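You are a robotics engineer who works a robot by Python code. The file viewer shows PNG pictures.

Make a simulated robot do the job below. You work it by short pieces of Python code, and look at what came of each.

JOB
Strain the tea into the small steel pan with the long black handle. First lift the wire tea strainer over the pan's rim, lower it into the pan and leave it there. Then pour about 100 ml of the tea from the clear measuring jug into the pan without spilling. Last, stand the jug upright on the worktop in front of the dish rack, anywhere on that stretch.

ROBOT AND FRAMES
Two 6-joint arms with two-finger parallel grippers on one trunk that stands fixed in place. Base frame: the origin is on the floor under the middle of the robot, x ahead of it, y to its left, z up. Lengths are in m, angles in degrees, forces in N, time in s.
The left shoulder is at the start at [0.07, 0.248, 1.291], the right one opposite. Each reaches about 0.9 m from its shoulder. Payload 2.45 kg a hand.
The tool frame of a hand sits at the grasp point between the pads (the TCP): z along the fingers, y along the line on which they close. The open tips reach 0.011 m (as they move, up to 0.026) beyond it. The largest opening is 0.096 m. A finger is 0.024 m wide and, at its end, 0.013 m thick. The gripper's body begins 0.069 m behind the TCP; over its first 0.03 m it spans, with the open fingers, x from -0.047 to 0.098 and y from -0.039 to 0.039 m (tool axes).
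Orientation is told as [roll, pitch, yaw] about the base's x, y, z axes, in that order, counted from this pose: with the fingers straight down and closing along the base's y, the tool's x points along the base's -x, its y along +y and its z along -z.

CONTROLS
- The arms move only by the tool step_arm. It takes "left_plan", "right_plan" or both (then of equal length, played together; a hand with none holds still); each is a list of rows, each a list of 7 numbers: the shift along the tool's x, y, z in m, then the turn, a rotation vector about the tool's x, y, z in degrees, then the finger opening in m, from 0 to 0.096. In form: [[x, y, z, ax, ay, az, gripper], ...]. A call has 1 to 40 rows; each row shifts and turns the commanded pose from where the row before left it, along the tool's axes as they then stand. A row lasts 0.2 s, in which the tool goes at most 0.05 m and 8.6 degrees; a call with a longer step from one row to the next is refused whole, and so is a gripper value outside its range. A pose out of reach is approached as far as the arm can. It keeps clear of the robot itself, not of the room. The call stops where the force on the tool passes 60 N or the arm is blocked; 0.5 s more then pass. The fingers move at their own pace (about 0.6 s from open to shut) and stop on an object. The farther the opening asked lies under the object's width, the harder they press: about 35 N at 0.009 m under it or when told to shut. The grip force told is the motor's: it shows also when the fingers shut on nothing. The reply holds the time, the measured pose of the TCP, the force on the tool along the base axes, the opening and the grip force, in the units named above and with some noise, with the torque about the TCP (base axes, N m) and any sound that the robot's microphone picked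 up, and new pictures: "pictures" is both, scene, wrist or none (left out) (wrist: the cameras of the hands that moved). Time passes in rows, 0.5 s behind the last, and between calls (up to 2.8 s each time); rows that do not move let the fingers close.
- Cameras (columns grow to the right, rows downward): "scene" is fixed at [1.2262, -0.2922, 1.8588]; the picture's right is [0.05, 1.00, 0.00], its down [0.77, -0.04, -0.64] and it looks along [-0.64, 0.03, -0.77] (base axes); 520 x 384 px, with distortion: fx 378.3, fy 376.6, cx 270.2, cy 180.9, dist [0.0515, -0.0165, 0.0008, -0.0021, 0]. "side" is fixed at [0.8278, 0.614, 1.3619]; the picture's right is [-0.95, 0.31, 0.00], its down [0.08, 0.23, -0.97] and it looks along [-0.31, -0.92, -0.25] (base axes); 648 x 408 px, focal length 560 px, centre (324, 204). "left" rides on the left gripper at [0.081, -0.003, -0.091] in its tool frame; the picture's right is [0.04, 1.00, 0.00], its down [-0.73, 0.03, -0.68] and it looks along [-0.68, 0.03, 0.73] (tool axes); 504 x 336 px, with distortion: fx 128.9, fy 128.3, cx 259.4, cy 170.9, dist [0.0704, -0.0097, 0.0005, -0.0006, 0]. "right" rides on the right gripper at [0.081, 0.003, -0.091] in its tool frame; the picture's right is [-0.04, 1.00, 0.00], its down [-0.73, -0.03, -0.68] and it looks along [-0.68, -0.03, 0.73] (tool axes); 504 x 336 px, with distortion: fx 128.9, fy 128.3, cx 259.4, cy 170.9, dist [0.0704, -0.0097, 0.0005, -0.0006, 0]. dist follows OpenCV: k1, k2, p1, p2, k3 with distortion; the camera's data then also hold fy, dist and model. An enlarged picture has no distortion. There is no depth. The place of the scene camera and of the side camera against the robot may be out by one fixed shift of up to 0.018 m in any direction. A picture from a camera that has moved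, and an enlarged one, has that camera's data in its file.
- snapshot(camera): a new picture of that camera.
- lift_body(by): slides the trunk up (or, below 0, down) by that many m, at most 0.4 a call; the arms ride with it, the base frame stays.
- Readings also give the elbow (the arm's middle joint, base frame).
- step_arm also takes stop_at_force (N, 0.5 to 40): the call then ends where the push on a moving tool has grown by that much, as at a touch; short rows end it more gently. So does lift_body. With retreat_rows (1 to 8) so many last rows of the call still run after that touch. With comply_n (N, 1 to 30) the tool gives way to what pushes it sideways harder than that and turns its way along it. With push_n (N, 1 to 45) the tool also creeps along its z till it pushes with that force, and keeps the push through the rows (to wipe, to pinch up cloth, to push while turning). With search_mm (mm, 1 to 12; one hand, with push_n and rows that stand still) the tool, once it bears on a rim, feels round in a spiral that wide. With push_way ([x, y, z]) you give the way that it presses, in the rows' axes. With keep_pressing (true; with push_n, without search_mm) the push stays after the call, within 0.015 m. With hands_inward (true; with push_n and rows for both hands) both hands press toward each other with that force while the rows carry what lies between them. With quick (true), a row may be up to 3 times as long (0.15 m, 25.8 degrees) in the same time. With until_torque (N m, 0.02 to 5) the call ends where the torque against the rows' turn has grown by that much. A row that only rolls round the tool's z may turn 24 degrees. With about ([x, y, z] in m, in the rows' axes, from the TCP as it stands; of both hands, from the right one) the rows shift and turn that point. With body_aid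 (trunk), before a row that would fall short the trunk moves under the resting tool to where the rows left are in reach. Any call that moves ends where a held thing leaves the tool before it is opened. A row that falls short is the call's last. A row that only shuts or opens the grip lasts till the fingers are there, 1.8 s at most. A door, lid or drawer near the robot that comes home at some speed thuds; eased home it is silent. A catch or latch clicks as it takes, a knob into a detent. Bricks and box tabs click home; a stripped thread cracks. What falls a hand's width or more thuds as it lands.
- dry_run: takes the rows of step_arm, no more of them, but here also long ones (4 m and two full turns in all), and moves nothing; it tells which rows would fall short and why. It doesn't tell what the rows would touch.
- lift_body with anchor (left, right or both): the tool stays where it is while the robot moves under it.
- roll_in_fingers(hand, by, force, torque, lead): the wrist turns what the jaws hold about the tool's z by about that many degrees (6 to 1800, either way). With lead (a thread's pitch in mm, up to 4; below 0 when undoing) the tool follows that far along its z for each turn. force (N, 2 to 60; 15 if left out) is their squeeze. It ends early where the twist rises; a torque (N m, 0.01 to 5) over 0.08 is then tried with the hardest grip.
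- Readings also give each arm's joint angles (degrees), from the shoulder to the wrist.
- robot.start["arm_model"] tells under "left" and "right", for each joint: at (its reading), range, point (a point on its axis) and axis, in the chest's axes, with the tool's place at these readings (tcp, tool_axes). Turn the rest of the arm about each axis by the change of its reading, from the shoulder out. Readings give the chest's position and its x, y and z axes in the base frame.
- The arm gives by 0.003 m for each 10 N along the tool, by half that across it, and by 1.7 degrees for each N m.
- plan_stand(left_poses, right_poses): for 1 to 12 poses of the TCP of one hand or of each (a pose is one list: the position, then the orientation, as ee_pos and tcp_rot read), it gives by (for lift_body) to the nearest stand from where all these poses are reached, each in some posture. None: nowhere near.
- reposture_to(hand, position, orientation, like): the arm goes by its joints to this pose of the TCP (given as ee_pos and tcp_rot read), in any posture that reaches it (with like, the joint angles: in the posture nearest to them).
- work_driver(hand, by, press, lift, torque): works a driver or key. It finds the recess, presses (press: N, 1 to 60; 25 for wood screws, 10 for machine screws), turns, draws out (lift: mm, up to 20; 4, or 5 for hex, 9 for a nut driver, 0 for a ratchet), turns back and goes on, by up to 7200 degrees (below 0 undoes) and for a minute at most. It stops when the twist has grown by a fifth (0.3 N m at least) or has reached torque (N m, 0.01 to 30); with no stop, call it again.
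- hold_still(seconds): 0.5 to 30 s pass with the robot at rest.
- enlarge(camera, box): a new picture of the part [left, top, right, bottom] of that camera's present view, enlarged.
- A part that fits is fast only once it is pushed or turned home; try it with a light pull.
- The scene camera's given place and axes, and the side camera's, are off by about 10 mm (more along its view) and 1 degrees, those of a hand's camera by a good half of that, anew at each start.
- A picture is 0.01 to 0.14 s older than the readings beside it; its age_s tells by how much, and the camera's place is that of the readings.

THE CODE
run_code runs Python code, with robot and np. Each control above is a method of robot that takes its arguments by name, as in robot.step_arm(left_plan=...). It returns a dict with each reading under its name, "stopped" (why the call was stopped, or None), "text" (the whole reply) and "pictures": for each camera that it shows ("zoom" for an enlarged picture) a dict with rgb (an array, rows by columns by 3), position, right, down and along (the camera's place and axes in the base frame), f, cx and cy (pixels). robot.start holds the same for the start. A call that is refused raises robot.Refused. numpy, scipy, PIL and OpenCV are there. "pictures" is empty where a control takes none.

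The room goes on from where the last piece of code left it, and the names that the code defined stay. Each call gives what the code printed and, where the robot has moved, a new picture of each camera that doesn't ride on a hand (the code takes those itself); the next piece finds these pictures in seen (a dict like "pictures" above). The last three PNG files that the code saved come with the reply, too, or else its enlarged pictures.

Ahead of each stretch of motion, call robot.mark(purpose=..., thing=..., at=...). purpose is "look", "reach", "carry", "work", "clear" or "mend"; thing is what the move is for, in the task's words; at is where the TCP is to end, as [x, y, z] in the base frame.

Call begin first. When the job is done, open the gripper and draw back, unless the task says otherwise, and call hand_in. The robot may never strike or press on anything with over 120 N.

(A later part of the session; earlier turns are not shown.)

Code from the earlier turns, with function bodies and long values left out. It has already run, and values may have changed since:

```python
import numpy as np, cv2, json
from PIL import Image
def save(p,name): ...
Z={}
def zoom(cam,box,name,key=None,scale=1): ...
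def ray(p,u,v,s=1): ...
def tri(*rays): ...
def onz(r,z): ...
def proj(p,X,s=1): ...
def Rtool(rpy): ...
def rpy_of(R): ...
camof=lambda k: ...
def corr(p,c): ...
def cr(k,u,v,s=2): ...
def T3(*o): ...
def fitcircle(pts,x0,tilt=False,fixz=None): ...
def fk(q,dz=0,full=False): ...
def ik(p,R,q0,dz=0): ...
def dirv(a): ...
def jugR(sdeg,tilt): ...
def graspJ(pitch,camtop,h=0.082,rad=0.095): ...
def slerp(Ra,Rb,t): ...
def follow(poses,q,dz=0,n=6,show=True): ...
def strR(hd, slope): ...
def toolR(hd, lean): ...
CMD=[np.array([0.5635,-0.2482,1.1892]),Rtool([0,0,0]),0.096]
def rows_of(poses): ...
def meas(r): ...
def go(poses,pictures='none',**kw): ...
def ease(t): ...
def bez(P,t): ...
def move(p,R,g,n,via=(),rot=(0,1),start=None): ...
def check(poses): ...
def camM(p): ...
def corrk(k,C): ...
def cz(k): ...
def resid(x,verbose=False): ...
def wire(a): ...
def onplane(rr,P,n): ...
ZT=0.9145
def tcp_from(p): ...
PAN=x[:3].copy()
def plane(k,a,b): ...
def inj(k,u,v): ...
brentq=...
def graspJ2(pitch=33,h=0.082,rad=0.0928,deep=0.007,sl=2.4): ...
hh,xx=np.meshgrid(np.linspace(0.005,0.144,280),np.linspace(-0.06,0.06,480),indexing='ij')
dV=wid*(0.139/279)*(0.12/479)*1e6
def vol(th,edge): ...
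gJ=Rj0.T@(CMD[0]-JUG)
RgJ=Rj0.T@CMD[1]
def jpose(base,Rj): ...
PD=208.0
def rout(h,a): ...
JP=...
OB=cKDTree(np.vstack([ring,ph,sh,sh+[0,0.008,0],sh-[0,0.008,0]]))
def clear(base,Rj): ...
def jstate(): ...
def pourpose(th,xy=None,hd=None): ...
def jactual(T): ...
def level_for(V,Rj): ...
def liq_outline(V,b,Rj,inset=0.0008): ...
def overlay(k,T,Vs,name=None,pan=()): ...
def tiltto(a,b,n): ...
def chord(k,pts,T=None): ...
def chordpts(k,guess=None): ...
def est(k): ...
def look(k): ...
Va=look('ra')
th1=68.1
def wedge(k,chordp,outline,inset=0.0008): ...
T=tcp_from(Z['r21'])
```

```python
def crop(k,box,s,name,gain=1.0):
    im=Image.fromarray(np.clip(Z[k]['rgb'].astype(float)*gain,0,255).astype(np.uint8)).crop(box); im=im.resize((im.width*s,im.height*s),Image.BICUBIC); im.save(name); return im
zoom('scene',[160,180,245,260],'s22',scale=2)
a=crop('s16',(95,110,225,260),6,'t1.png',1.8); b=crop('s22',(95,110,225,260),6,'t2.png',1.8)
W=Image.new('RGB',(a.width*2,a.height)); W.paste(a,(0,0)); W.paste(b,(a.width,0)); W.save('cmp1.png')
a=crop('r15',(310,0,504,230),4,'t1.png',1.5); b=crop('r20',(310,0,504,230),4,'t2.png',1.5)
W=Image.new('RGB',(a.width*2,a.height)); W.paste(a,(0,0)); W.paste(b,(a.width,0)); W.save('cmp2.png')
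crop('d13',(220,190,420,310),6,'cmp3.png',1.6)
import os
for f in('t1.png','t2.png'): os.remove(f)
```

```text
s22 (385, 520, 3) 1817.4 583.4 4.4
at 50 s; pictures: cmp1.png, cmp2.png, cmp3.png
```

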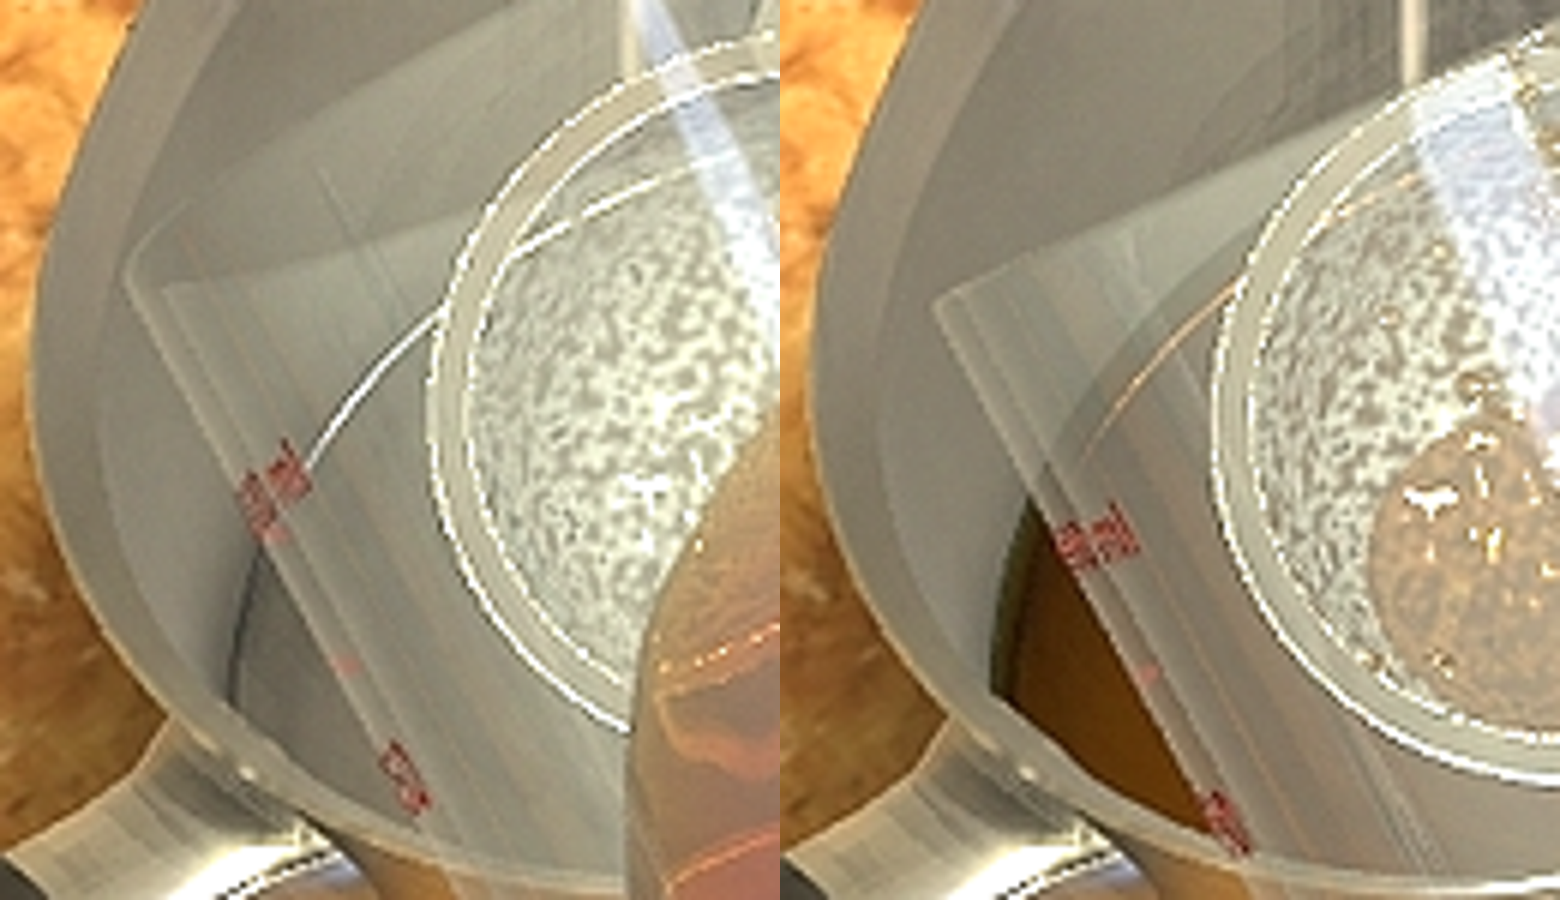

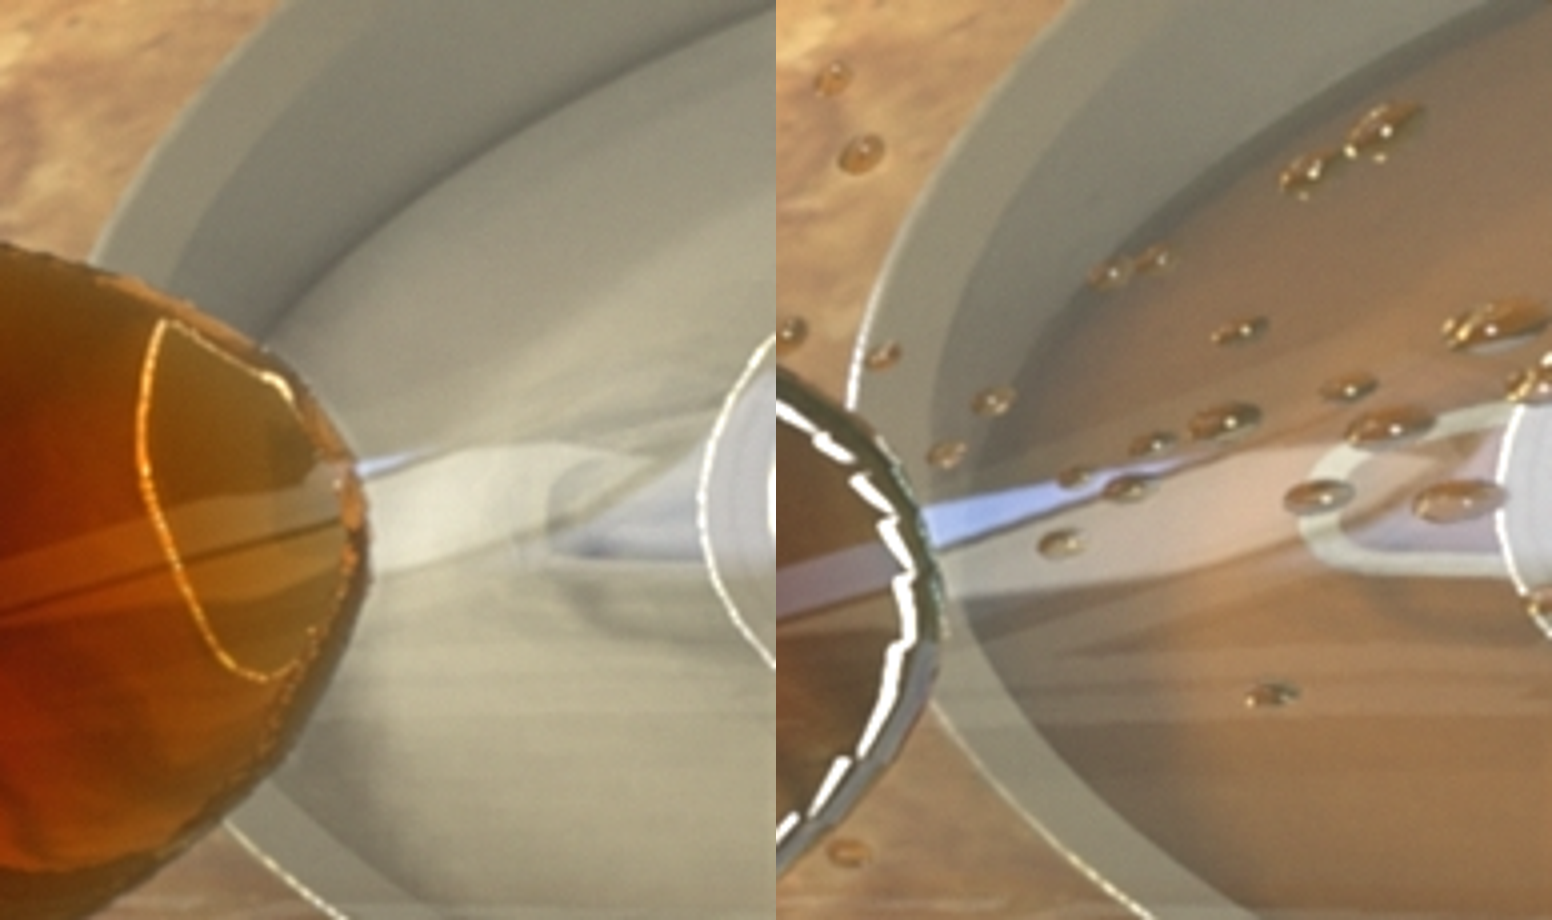

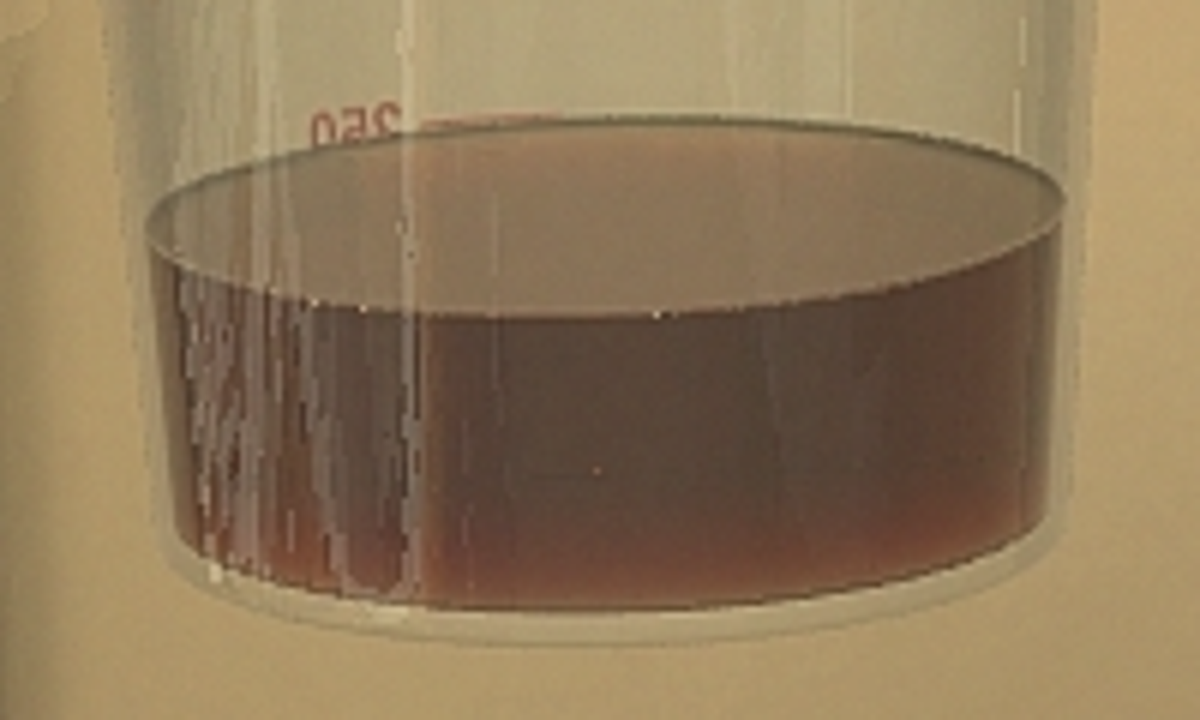

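```python
def wallz(k,u,v,s,R_=0.063):
    o,d=ray(cz(k),u,v,s); f=lambda t:np.hypot(*(o+d*t-PAN)[:2])-R_
    t0=-((o-PAN)[:2]@d[:2])/(d[:2]@d[:2]); t=brentq(f,t0,t0+0.4); X=o+d*t; return round(X[2],4),round(np.degrees(np.arctan2(*(X-PAN)[[1,0]]))%360)
for R_ in(0.063,0.0638):
    print('edge',[wallz('s22',u-780+95*6,v+110*6,6,R_) for u,v in[(1093,385),(1160,303),(1240,240)]])
    print('seam',[wallz('s22',u-780+95*6,v+110*6,6,R_) for u,v in[(1135,385),(1190,325),(1230,292)]])
# liquid body in the upright jug at the start, straight from the side picture
p=cz('d13'); bb,Rj_=jactual(tcp_from(Z['r13']))
def side(u,v): return Rj_.T@(onplane(ray(p,u+220*6,v+190*6,6),bb,np.r_[(p['position']-bb)[:2],0])-bb)
for uv in[(145,230),(1066,203),(175,520),(1046,505)]: X=side(*uv); print(uv,np.hypot(X[0],X[1]).round(4),X[2].round(4))
```

```text
edge [(np.float64(0.9276), 245), (np.float64(0.9276), 234), (np.float64(0.9264), 225)]
seam [(np.float64(0.9206), 240), (np.float64(0.9206), 232), (np.float64(0.9201), 227)]
edge [(np.float64(0.9261), 244), (np.float64(0.9263), 234), (np.float64(0.9252), 224)]
seam [(np.float64(0.9192), 239), (np.float64(0.9193), 232), (np.float64(0.9189), 227)]
(145, 230) 0.0496 0.0367
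(1066, 203) 0.0512 0.0374
(175, 520) 0.0474 0.0039
(1046, 505) 0.0485 0.0032
at 50 s; pictures: none, as the robot has not moved
```

```python
def lookq(k):
    rr=robot.enlarge(camera='right',box=[290,105,500,225]); Z[k]=rr['pictures']['zoom']
    p=chordpts(k); return chord(k,p,tcp_from(Z[k]))[2]
cur=68.7; hist=[]
robot.mark(purpose='work',thing='pour tea from the clear measuring jug through the strainer',at=pourpose(cur)[0].tolist())
r=go(tiltto(53,cur,11))
try:
    for i in range(40):
        hist.append(lookq('rc'))
        if len(hist)>=4 and np.mean(hist[-4:])<=133.5: break
finally:
    ps=[pourpose(cur+(53-cur)*f) for f in(0.12,0.32,0.54,0.73,0.87,0.96,1.0)]
    r=go(ps+[ps[-1]]*2)
print(np.round(hist,0))
zoom('side',[175,220,265,280],'d23',scale=2)
zoom('scene',[160,180,245,260],'s23',scale=2)
zoom('right',[290,105,500,225],'r23',scale=2); est('r23')
overlay('d23',tcp_from(Z['r23']),[150,125])
```

```text
t 52.7 stopped None pos [ 0.7073 -0.4364  1.1387] err [-0.001  -0.0011 -0.0006] roterr [-0.11  0.22  0.2 ]
 F [0.2, 0.0, -3.9] M [0.03, 0.02, 0.03] w 0.0098 gf 35.3 q [123.9, 14.4, 0.0, 103.4, -156.8, -61.8, 54.3] chest [0.006, -0.0011, 1.2904]
 | right joints allow a turn about the tool's z of: [110.0, -220.0]
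t 57.7 stopped None pos [ 0.7357 -0.4212  1.1271] err [-0.0009 -0.0009  0.001 ] roterr [ 0.15 -0.06 -0.14]
 F [0.7, 0.0, -3.3] M [0.09, -0.07, 0.02] w 0.0098 gf 34.4 q [122.2, 9.1, 0.0, 94.5, -142.3, -49.2, 34.0] chest [0.0061, -0.0009, 1.2904]
 | right joints allow a turn about the tool's z of: [140.0, -200.0]
[139. 140. 137. 140. 136. 139. 139. 135. 136. 136. 135. 136. 136. 135. 136. 136. 135. 135. 134. 128.]
d23 (408, 648, 3) 3811.3 1031.2 -108.8
s23 (385, 520, 3) 1817.4 583.4 4.4
r23 (332, 504, 3) 350.7 -81.8 181.3
r23 n 14 u [148.2 412.5] tilt 53.13 s -0.005 V 145.3 head -0.0204
at 58 s; pictures: scene, side, s23.png, r23.png, d23o.png
```

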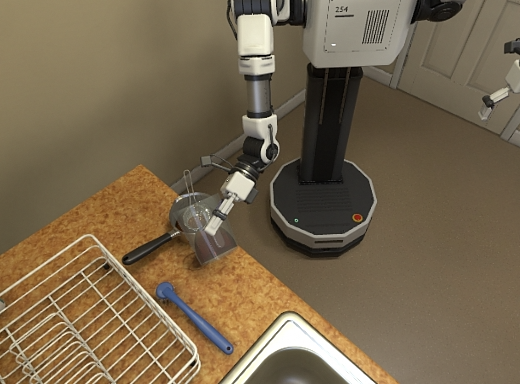

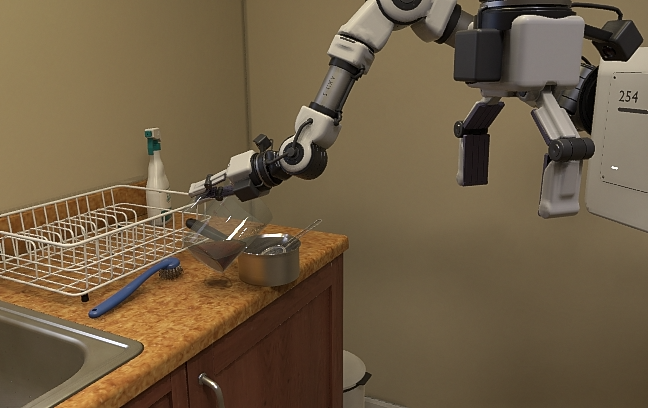

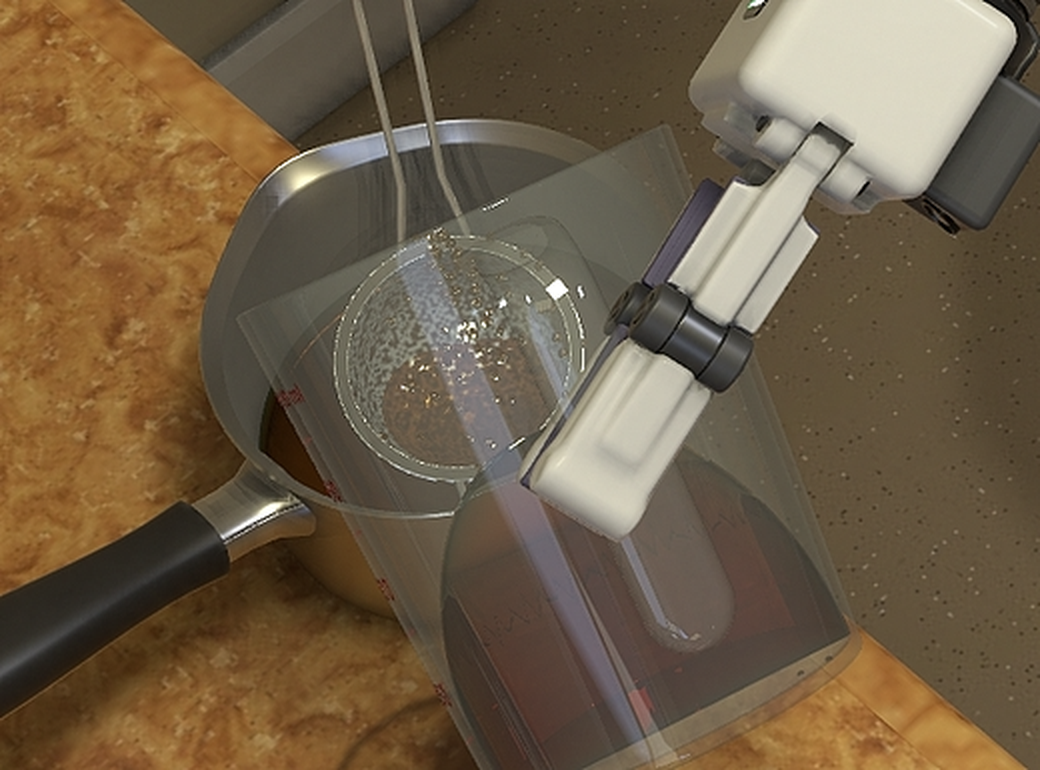

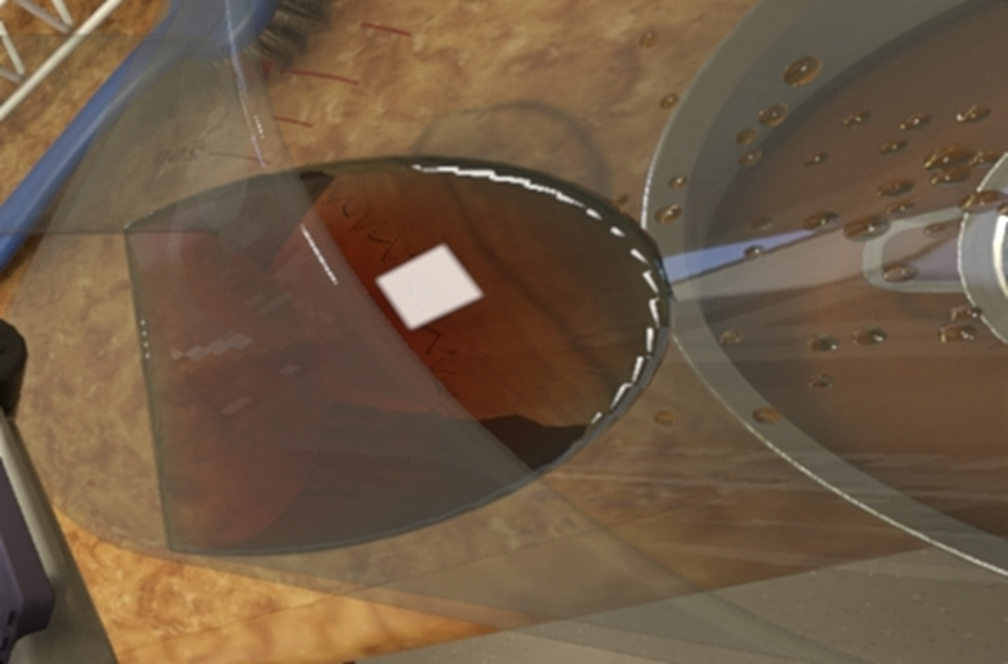

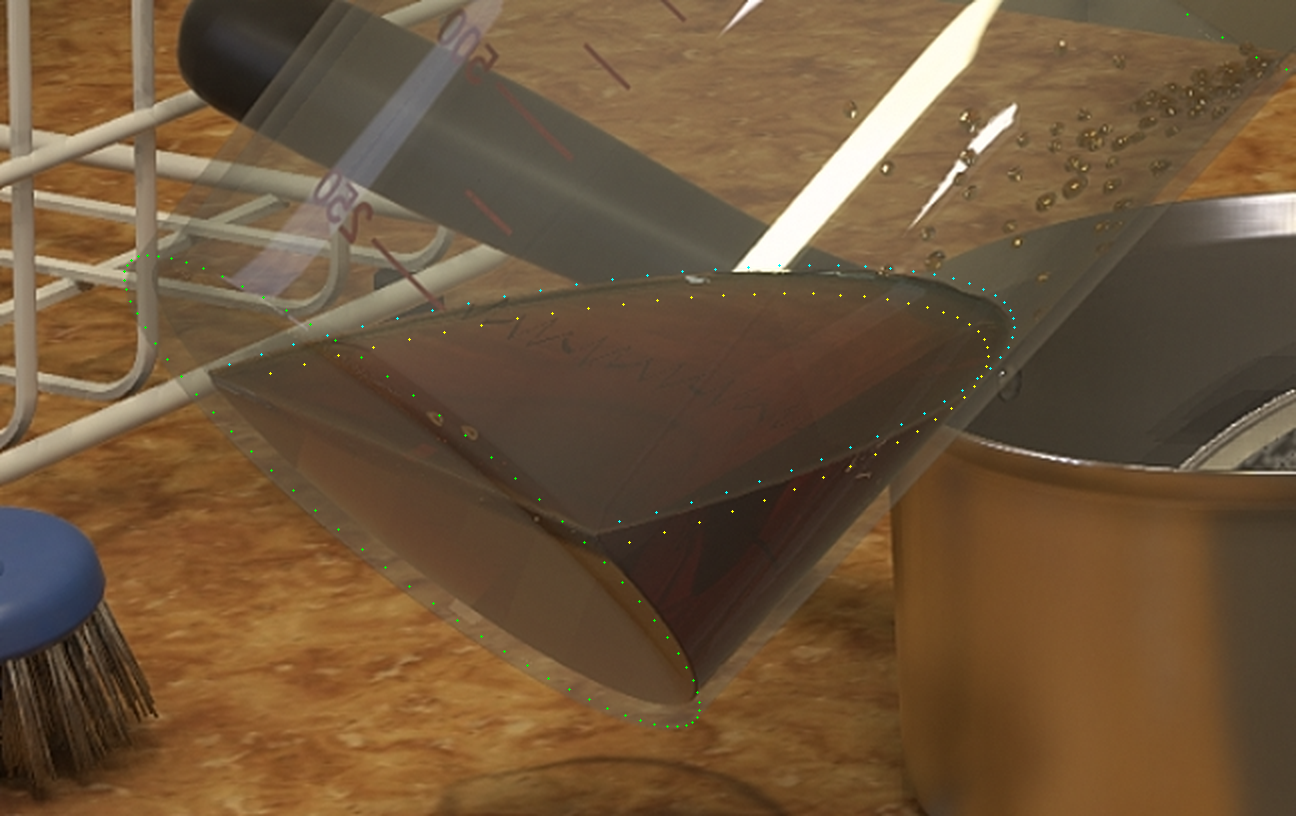

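```python
print('brush head',T3(('sb',150,188),('db',855,115)))
PL=np.array([0.768,-0.433,ZT]); SDP=236.0
b0,Rj=jstate(); print(b0)
N=20; ps=[]
for i in range(1,N+1):
    t=i/N; a=ease(min(t/0.8,1)); th=53*(1-a); hd=PD+(SDP-PD)*ease(min(t/0.85,1))
    bxy=b0+(PL-b0)*ease(min(t/0.7,1))
    z=b0[2]+(ZT+0.006-b0[2])*ease(np.clip((t-0.15)/0.85,0,1))
    ps.append(jpose(np.r_[bxy[:2],z],jugR(hd,th)))
check(ps); q=np.array(r['right_joint angles']); mc=9
for i,(p,R_,g_) in enumerate(ps):
    Rj=R_@RgJ.T; X=p-Rj@gJ+JP@Rj.T; c=OB.query(X)[0].min(); mc=min(mc,c); q,e=ik(p,R_,q)
    if i%2==1: print(p,round(c,3),round(X[:,2].min()-ZT,3),q.round(0),round(e,1))
d=robot.dry_run(right_plan=rows_of(ps))['text']; print(d,mc)
assert 'every row' in d and mc>0.012
robot.mark(purpose='carry',thing='clear measuring jug',at=jpose(PL,jugR(SDP,0))[0].tolist())
r=go(ps)
dn=[(CMD[0]+[0,0,-0.002*i],CMD[1],0.0) for i in range(1,6)]
r=go(dn,stop_at_force=3.0)
zoom('side',[140,185,290,320],'d24',scale=2)
zoom('scene',[160,190,290,310],'s24',scale=2)
```

```text
brush head (array([ 0.8057, -0.5609,  0.9452]), [0.0012119677215891064, 0.001211967721589159])
[ 0.7505 -0.4196  1.0002]
rows 20 max step 0.0149 max turn 5.52
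[ 0.742  -0.4189  1.1265] 0.02 0.047 [ 121.    9.    0.   92. -141.  -46.   30.] 0.0
[ 0.7556 -0.4142  1.1258] 0.027 0.049 [ 121.    8.    0.   88. -137.  -41.   20.] 0.0
[ 0.7735 -0.4058  1.1178] 0.034 0.049 [ 119.    7.    0.   82. -131.  -36.    6.] 0.0
[ 0.7913 -0.3939  1.1019] 0.04 0.047 [ 116.    5.    0.   76. -122.  -32.  -12.] 0.0
[ 0.8052 -0.3803  1.0798] 0.045 0.042 [ 111.    3.    0.   69. -112.  -30.  -31.] 0.0
[ 0.8135 -0.3674  1.0552] 0.049 0.035 [ 107.    2.    0.   64. -106.  -30.  -45.] 0.0
[ 0.8163 -0.3574  1.0327] 0.053 0.027 [ 104.    1.    0.   61. -105.  -31.  -52.] 0.0
[ 0.8155 -0.3529  1.0175] 0.054 0.017 [ 102.    0.    0.   60. -106.  -31.  -53.] 0.0
[ 0.8151 -0.3527  1.0094] 0.053 0.009 [ 101.    0.    0.   60. -108.  -31.  -52.] 0.0
[ 0.8151 -0.3527  1.0063] 0.053 0.006 [ 101.    0.    0.   59. -108.  -31.  -52.] 0.0
every row is in reach 0.017611008427315458
t 62.7 stopped None pos [ 0.8138 -0.3528  1.0091] err [-0.0013 -0.0001  0.0028] roterr [ 0.15 -0.06 -0.24]
 F [-0.5, -0.3, -3.1] M [0.26, -0.14, 0.01] w 0.0098 gf 34.7 q [102.7, 0.3, 0.0, 62.7, -109.8, -31.1, -48.7] chest [0.0066, -0.0005, 1.2905]
 | right joints allow a turn about the tool's z of: [220.0, -120.0]
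t 64.4 stopped stopped in row 5 (right hand): the force on the tool changed by as much as was asked; the commanded pose now lies on the row's line, as far along as the tool got pos [ 0.8149 -0.3535  1.001 ] err [-0.0002 -0.0008  0.0047] roterr [-0.04  0.05 -0.27]
 F [-0.9, 0.3, -1.3] M [0.14, -0.07, -0.02] w 0.0098 gf 34.9 q [101.4, 0.4, 0.0, 61.1, -109.3, -31.1, -49.5] chest [0.0064, -0.0005, 1.2904]
 | right joints allow a turn about the tool's z of: [220.0, -120.0]
 | stopped in row 5 (right hand): the force on the tool changed by as much as was asked; the commanded pose now lies on the row's line, as far along as the tool got
d24 (408, 648, 3) 1693.9 653.4 57.4
s24 (385, 520, 3) 1216.3 404.3 -29.1
at 64 s; pictures: scene, side, d24.png, s24.png
```

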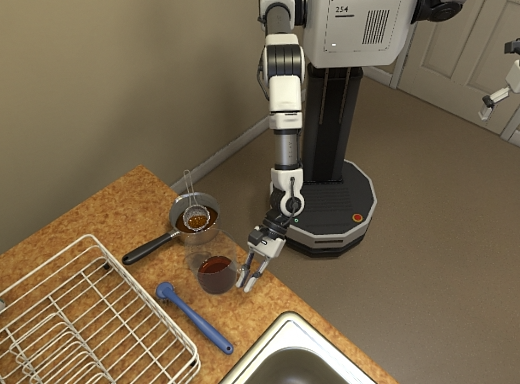

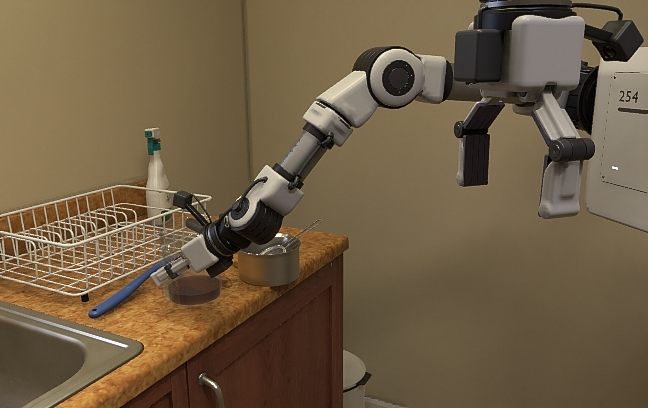

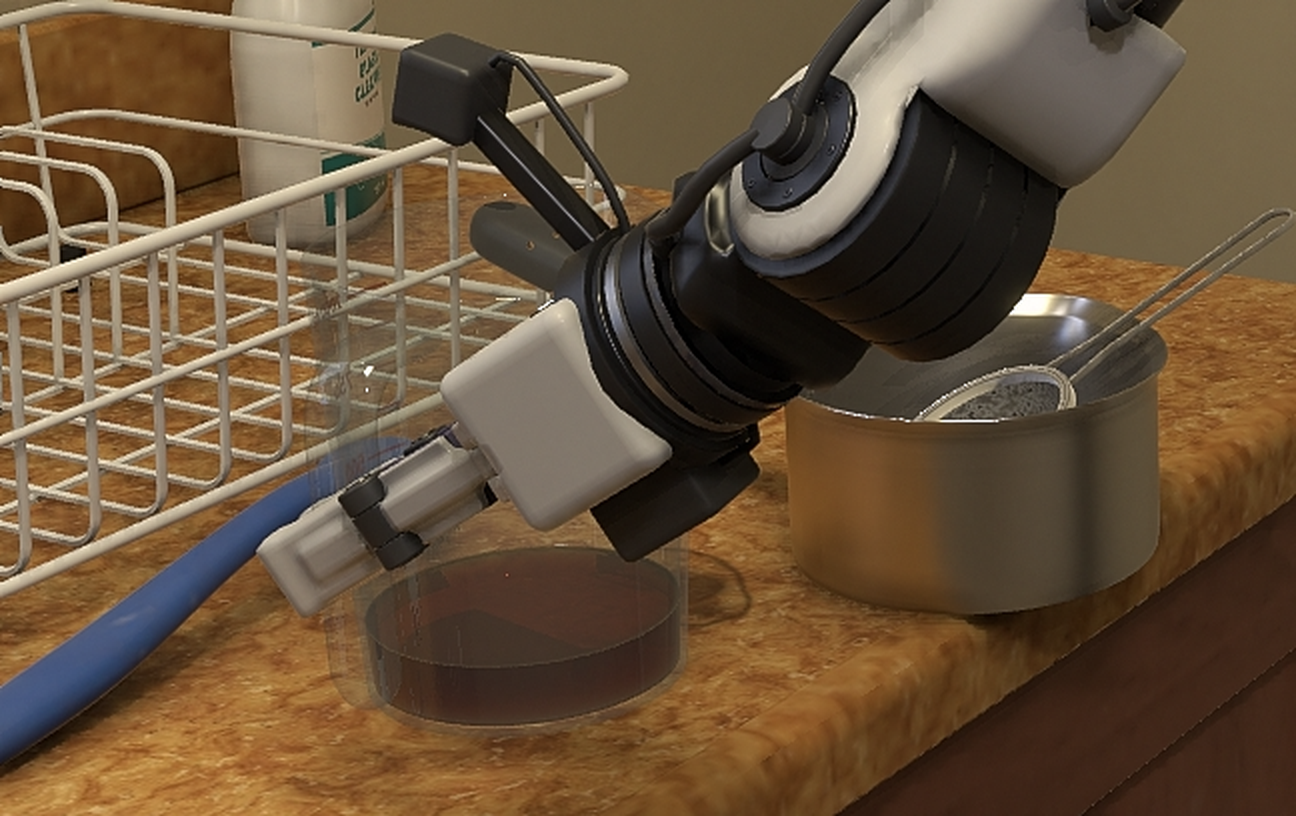

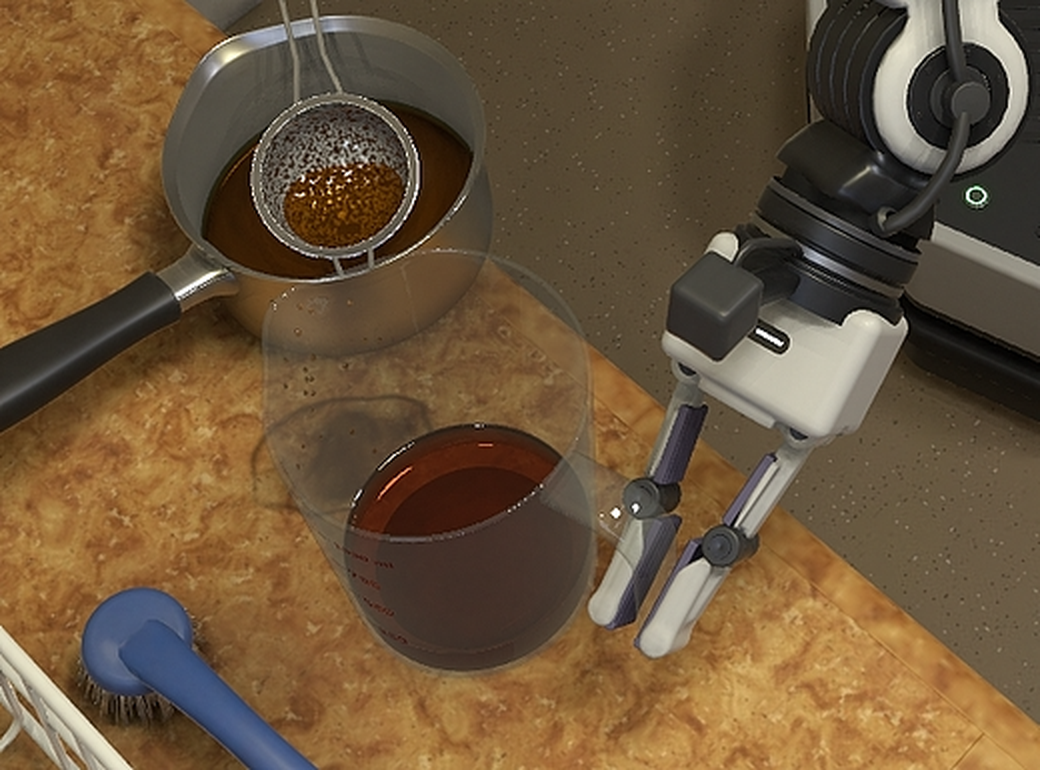

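```python
zoom('side',[160,265,230,312],'d25',scale=2)
def depth(k,top,bot,c,s=2):
    p=cz(k); n=np.r_[(p['position']-c)[:2],0]; n/=np.linalg.norm(n)
    a=onplane(ray(p,*top,s),c+n*0.0495,n)[2]; b=onplane(ray(p,*bot,s),c+n*0.048,n)[2]; return a,b,a-b
print('start',depth('d13',(620+220*6,316+190*6),(618+220*6,608+190*6),bb,6))
print('now',depth('d24',(527,667),(530,725),PL))
```

```text
d25 (408, 648, 3) 4865.5 1443.8 -529.5
start (np.float64(1.062303494058593), np.float64(1.0300286182982283), np.float64(0.032274875760364585))
now (np.float64(0.9382096470882426), np.float64(0.918300621635925), np.float64(0.019909025452317652))
at 64 s; pictures: d25.png
```

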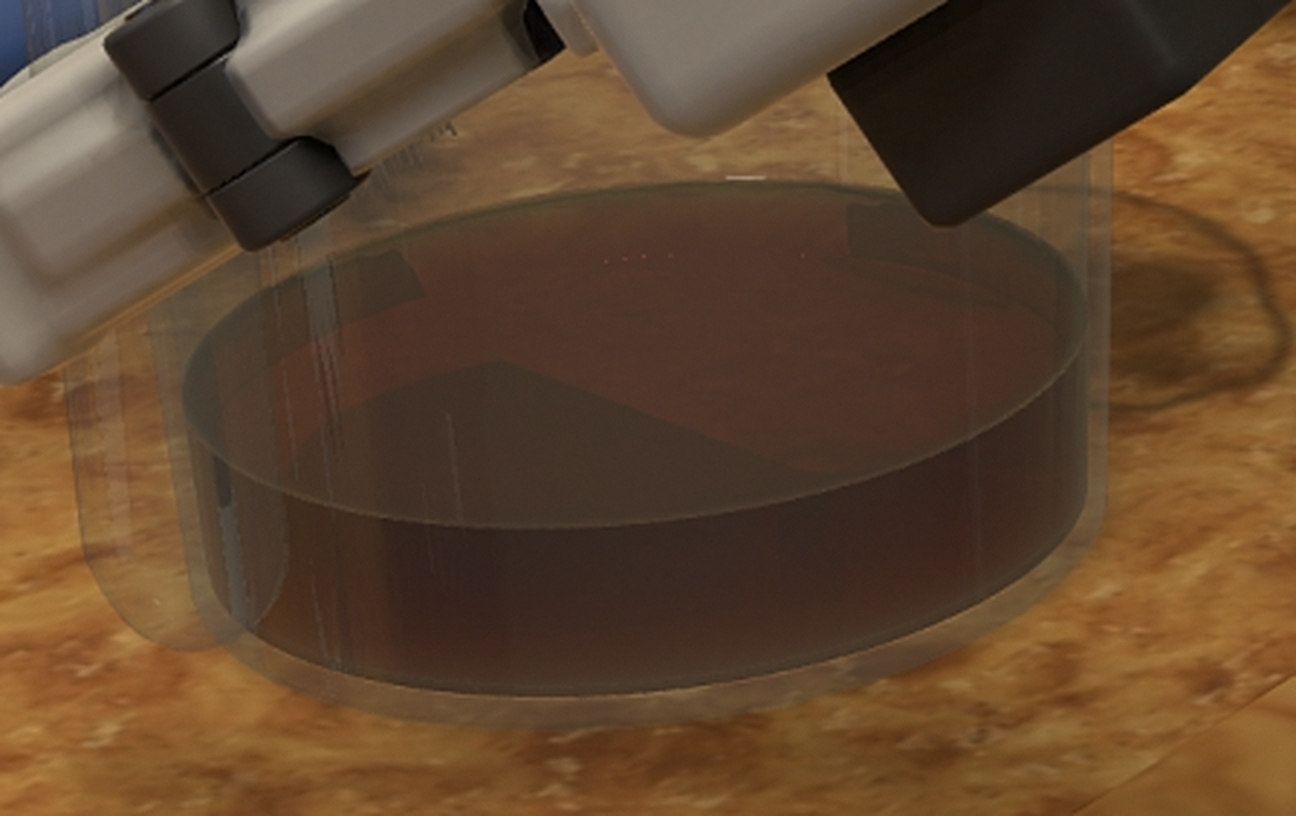

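```python
end=CMD[0]-CMD[1][:,2]*0.13+[0,0,0.05]
robot.mark(purpose='clear',thing='clear measuring jug',at=end.tolist())
r=go([(CMD[0].copy(),CMD[1],0.028)])
assert r['right_gripper_width']>0.024
ps=move(end,CMD[1],0.028,11,via=[CMD[0]-CMD[1][:,2]*0.07,CMD[0]-CMD[1][:,2]*0.11])
ps=[(p,R_,0.096 if np.linalg.norm(p-CMD[0])>0.09 else 0.028) for p,R_,g_ in ps]; check(ps)
d=robot.dry_run(right_plan=rows_of(ps))['text']; print(d); assert 'every row' in d
r=go(ps)
zoom('scene',[70,150,300,340],'s26',scale=2)
zoom('side',[120,170,360,340],'d26',scale=2)
```

```text
t 65.1 stopped None pos [ 0.8149 -0.3534  1.0012] err [0.     0.0001 0.0002] roterr [ 0.18 -0.34  0.1 ]
 F [-0.5, 0.6, 0.7] M [-0.01, 0.01, -0.03] w 0.0276 gf 0.1 q [101.4, 0.4, 0.0, 61.5, -110.6, -31.4, -47.9] chest [0.0068, -0.0004, 1.2901]
 | right joints allow a turn about the tool's z of: [220.0, -120.0]
rows 11 max step 0.0211 max turn 0.0
every row is in reach
t 68.3 stopped None pos [ 0.7253 -0.2889  1.1211] err [-0.0012  0.0007 -0.0007] roterr [ 0.08 -0.4   0.62]
 F [0.7, 0.2, 0.2] M [0.03, 0.01, 0.01] w 0.0956 gf 0.1 q [126.1, -8.8, 0.0, 94.6, -113.9, -34.4, -33.6] chest [0.0064, -0.0001, 1.2901]
 | right joints allow a turn about the tool's z of: [200.0, -130.0]
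s26 (385, 520, 3) 769.6 429.9 63.0
d26 (408, 648, 3) 1345.2 525.6 81.6
at 68 s; pictures: scene, side, s26.png, d26.png
```

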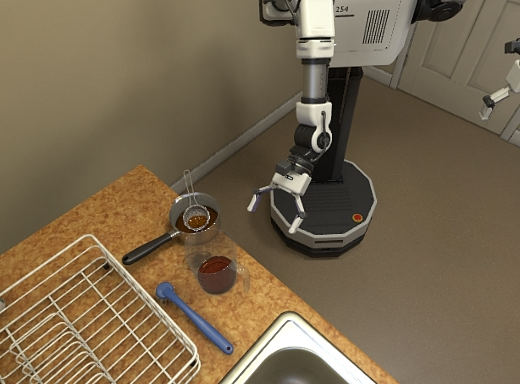

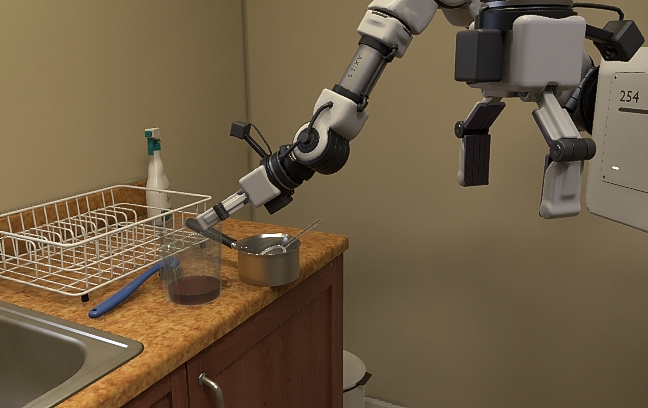

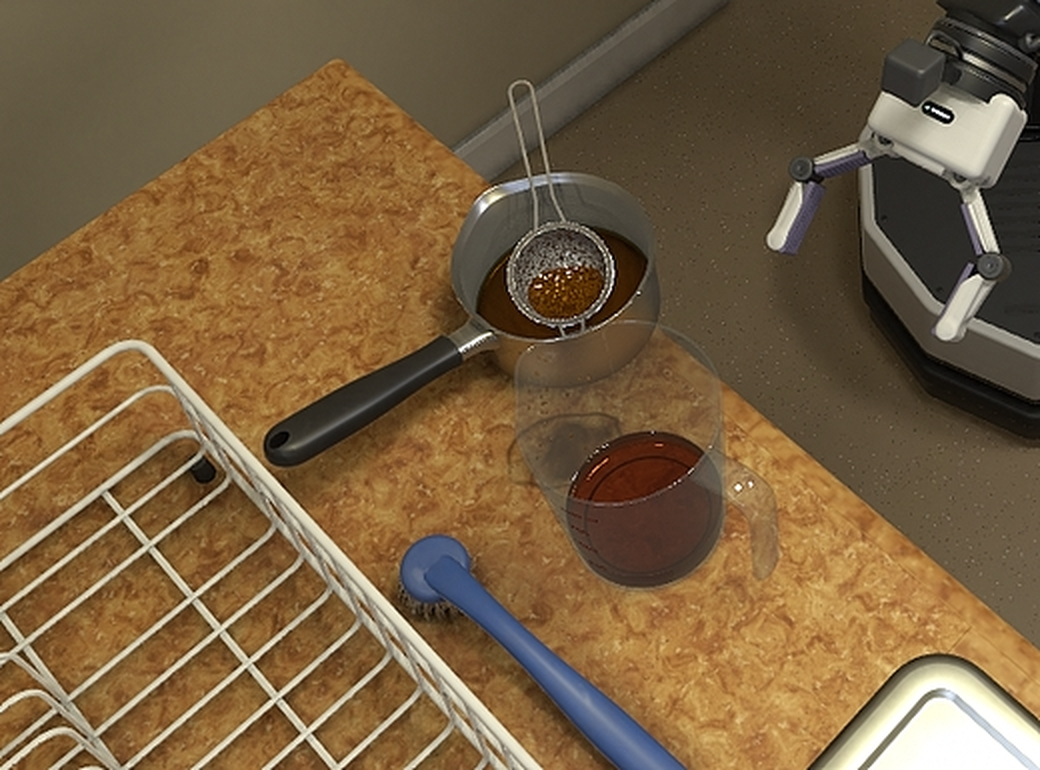

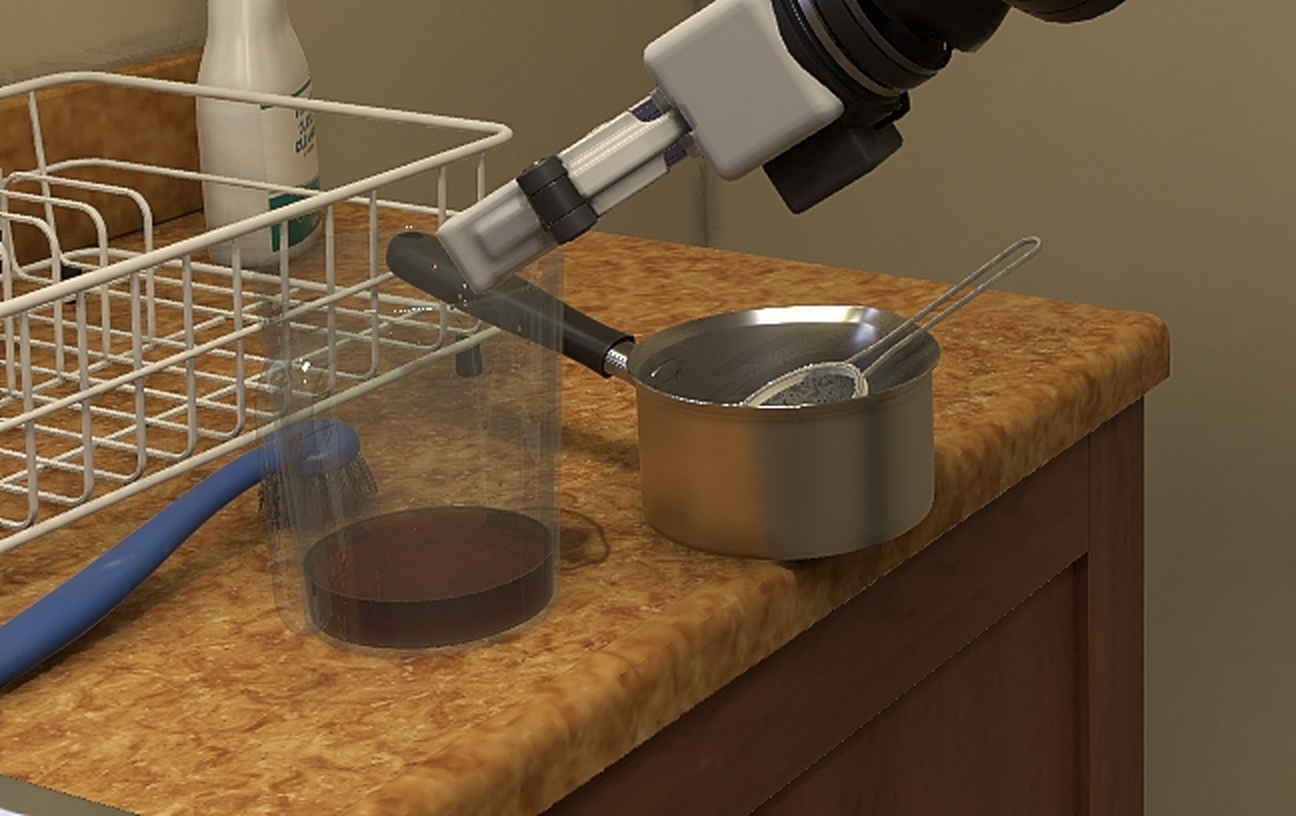

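Request:
hand_in()

```text
Handed in.
```

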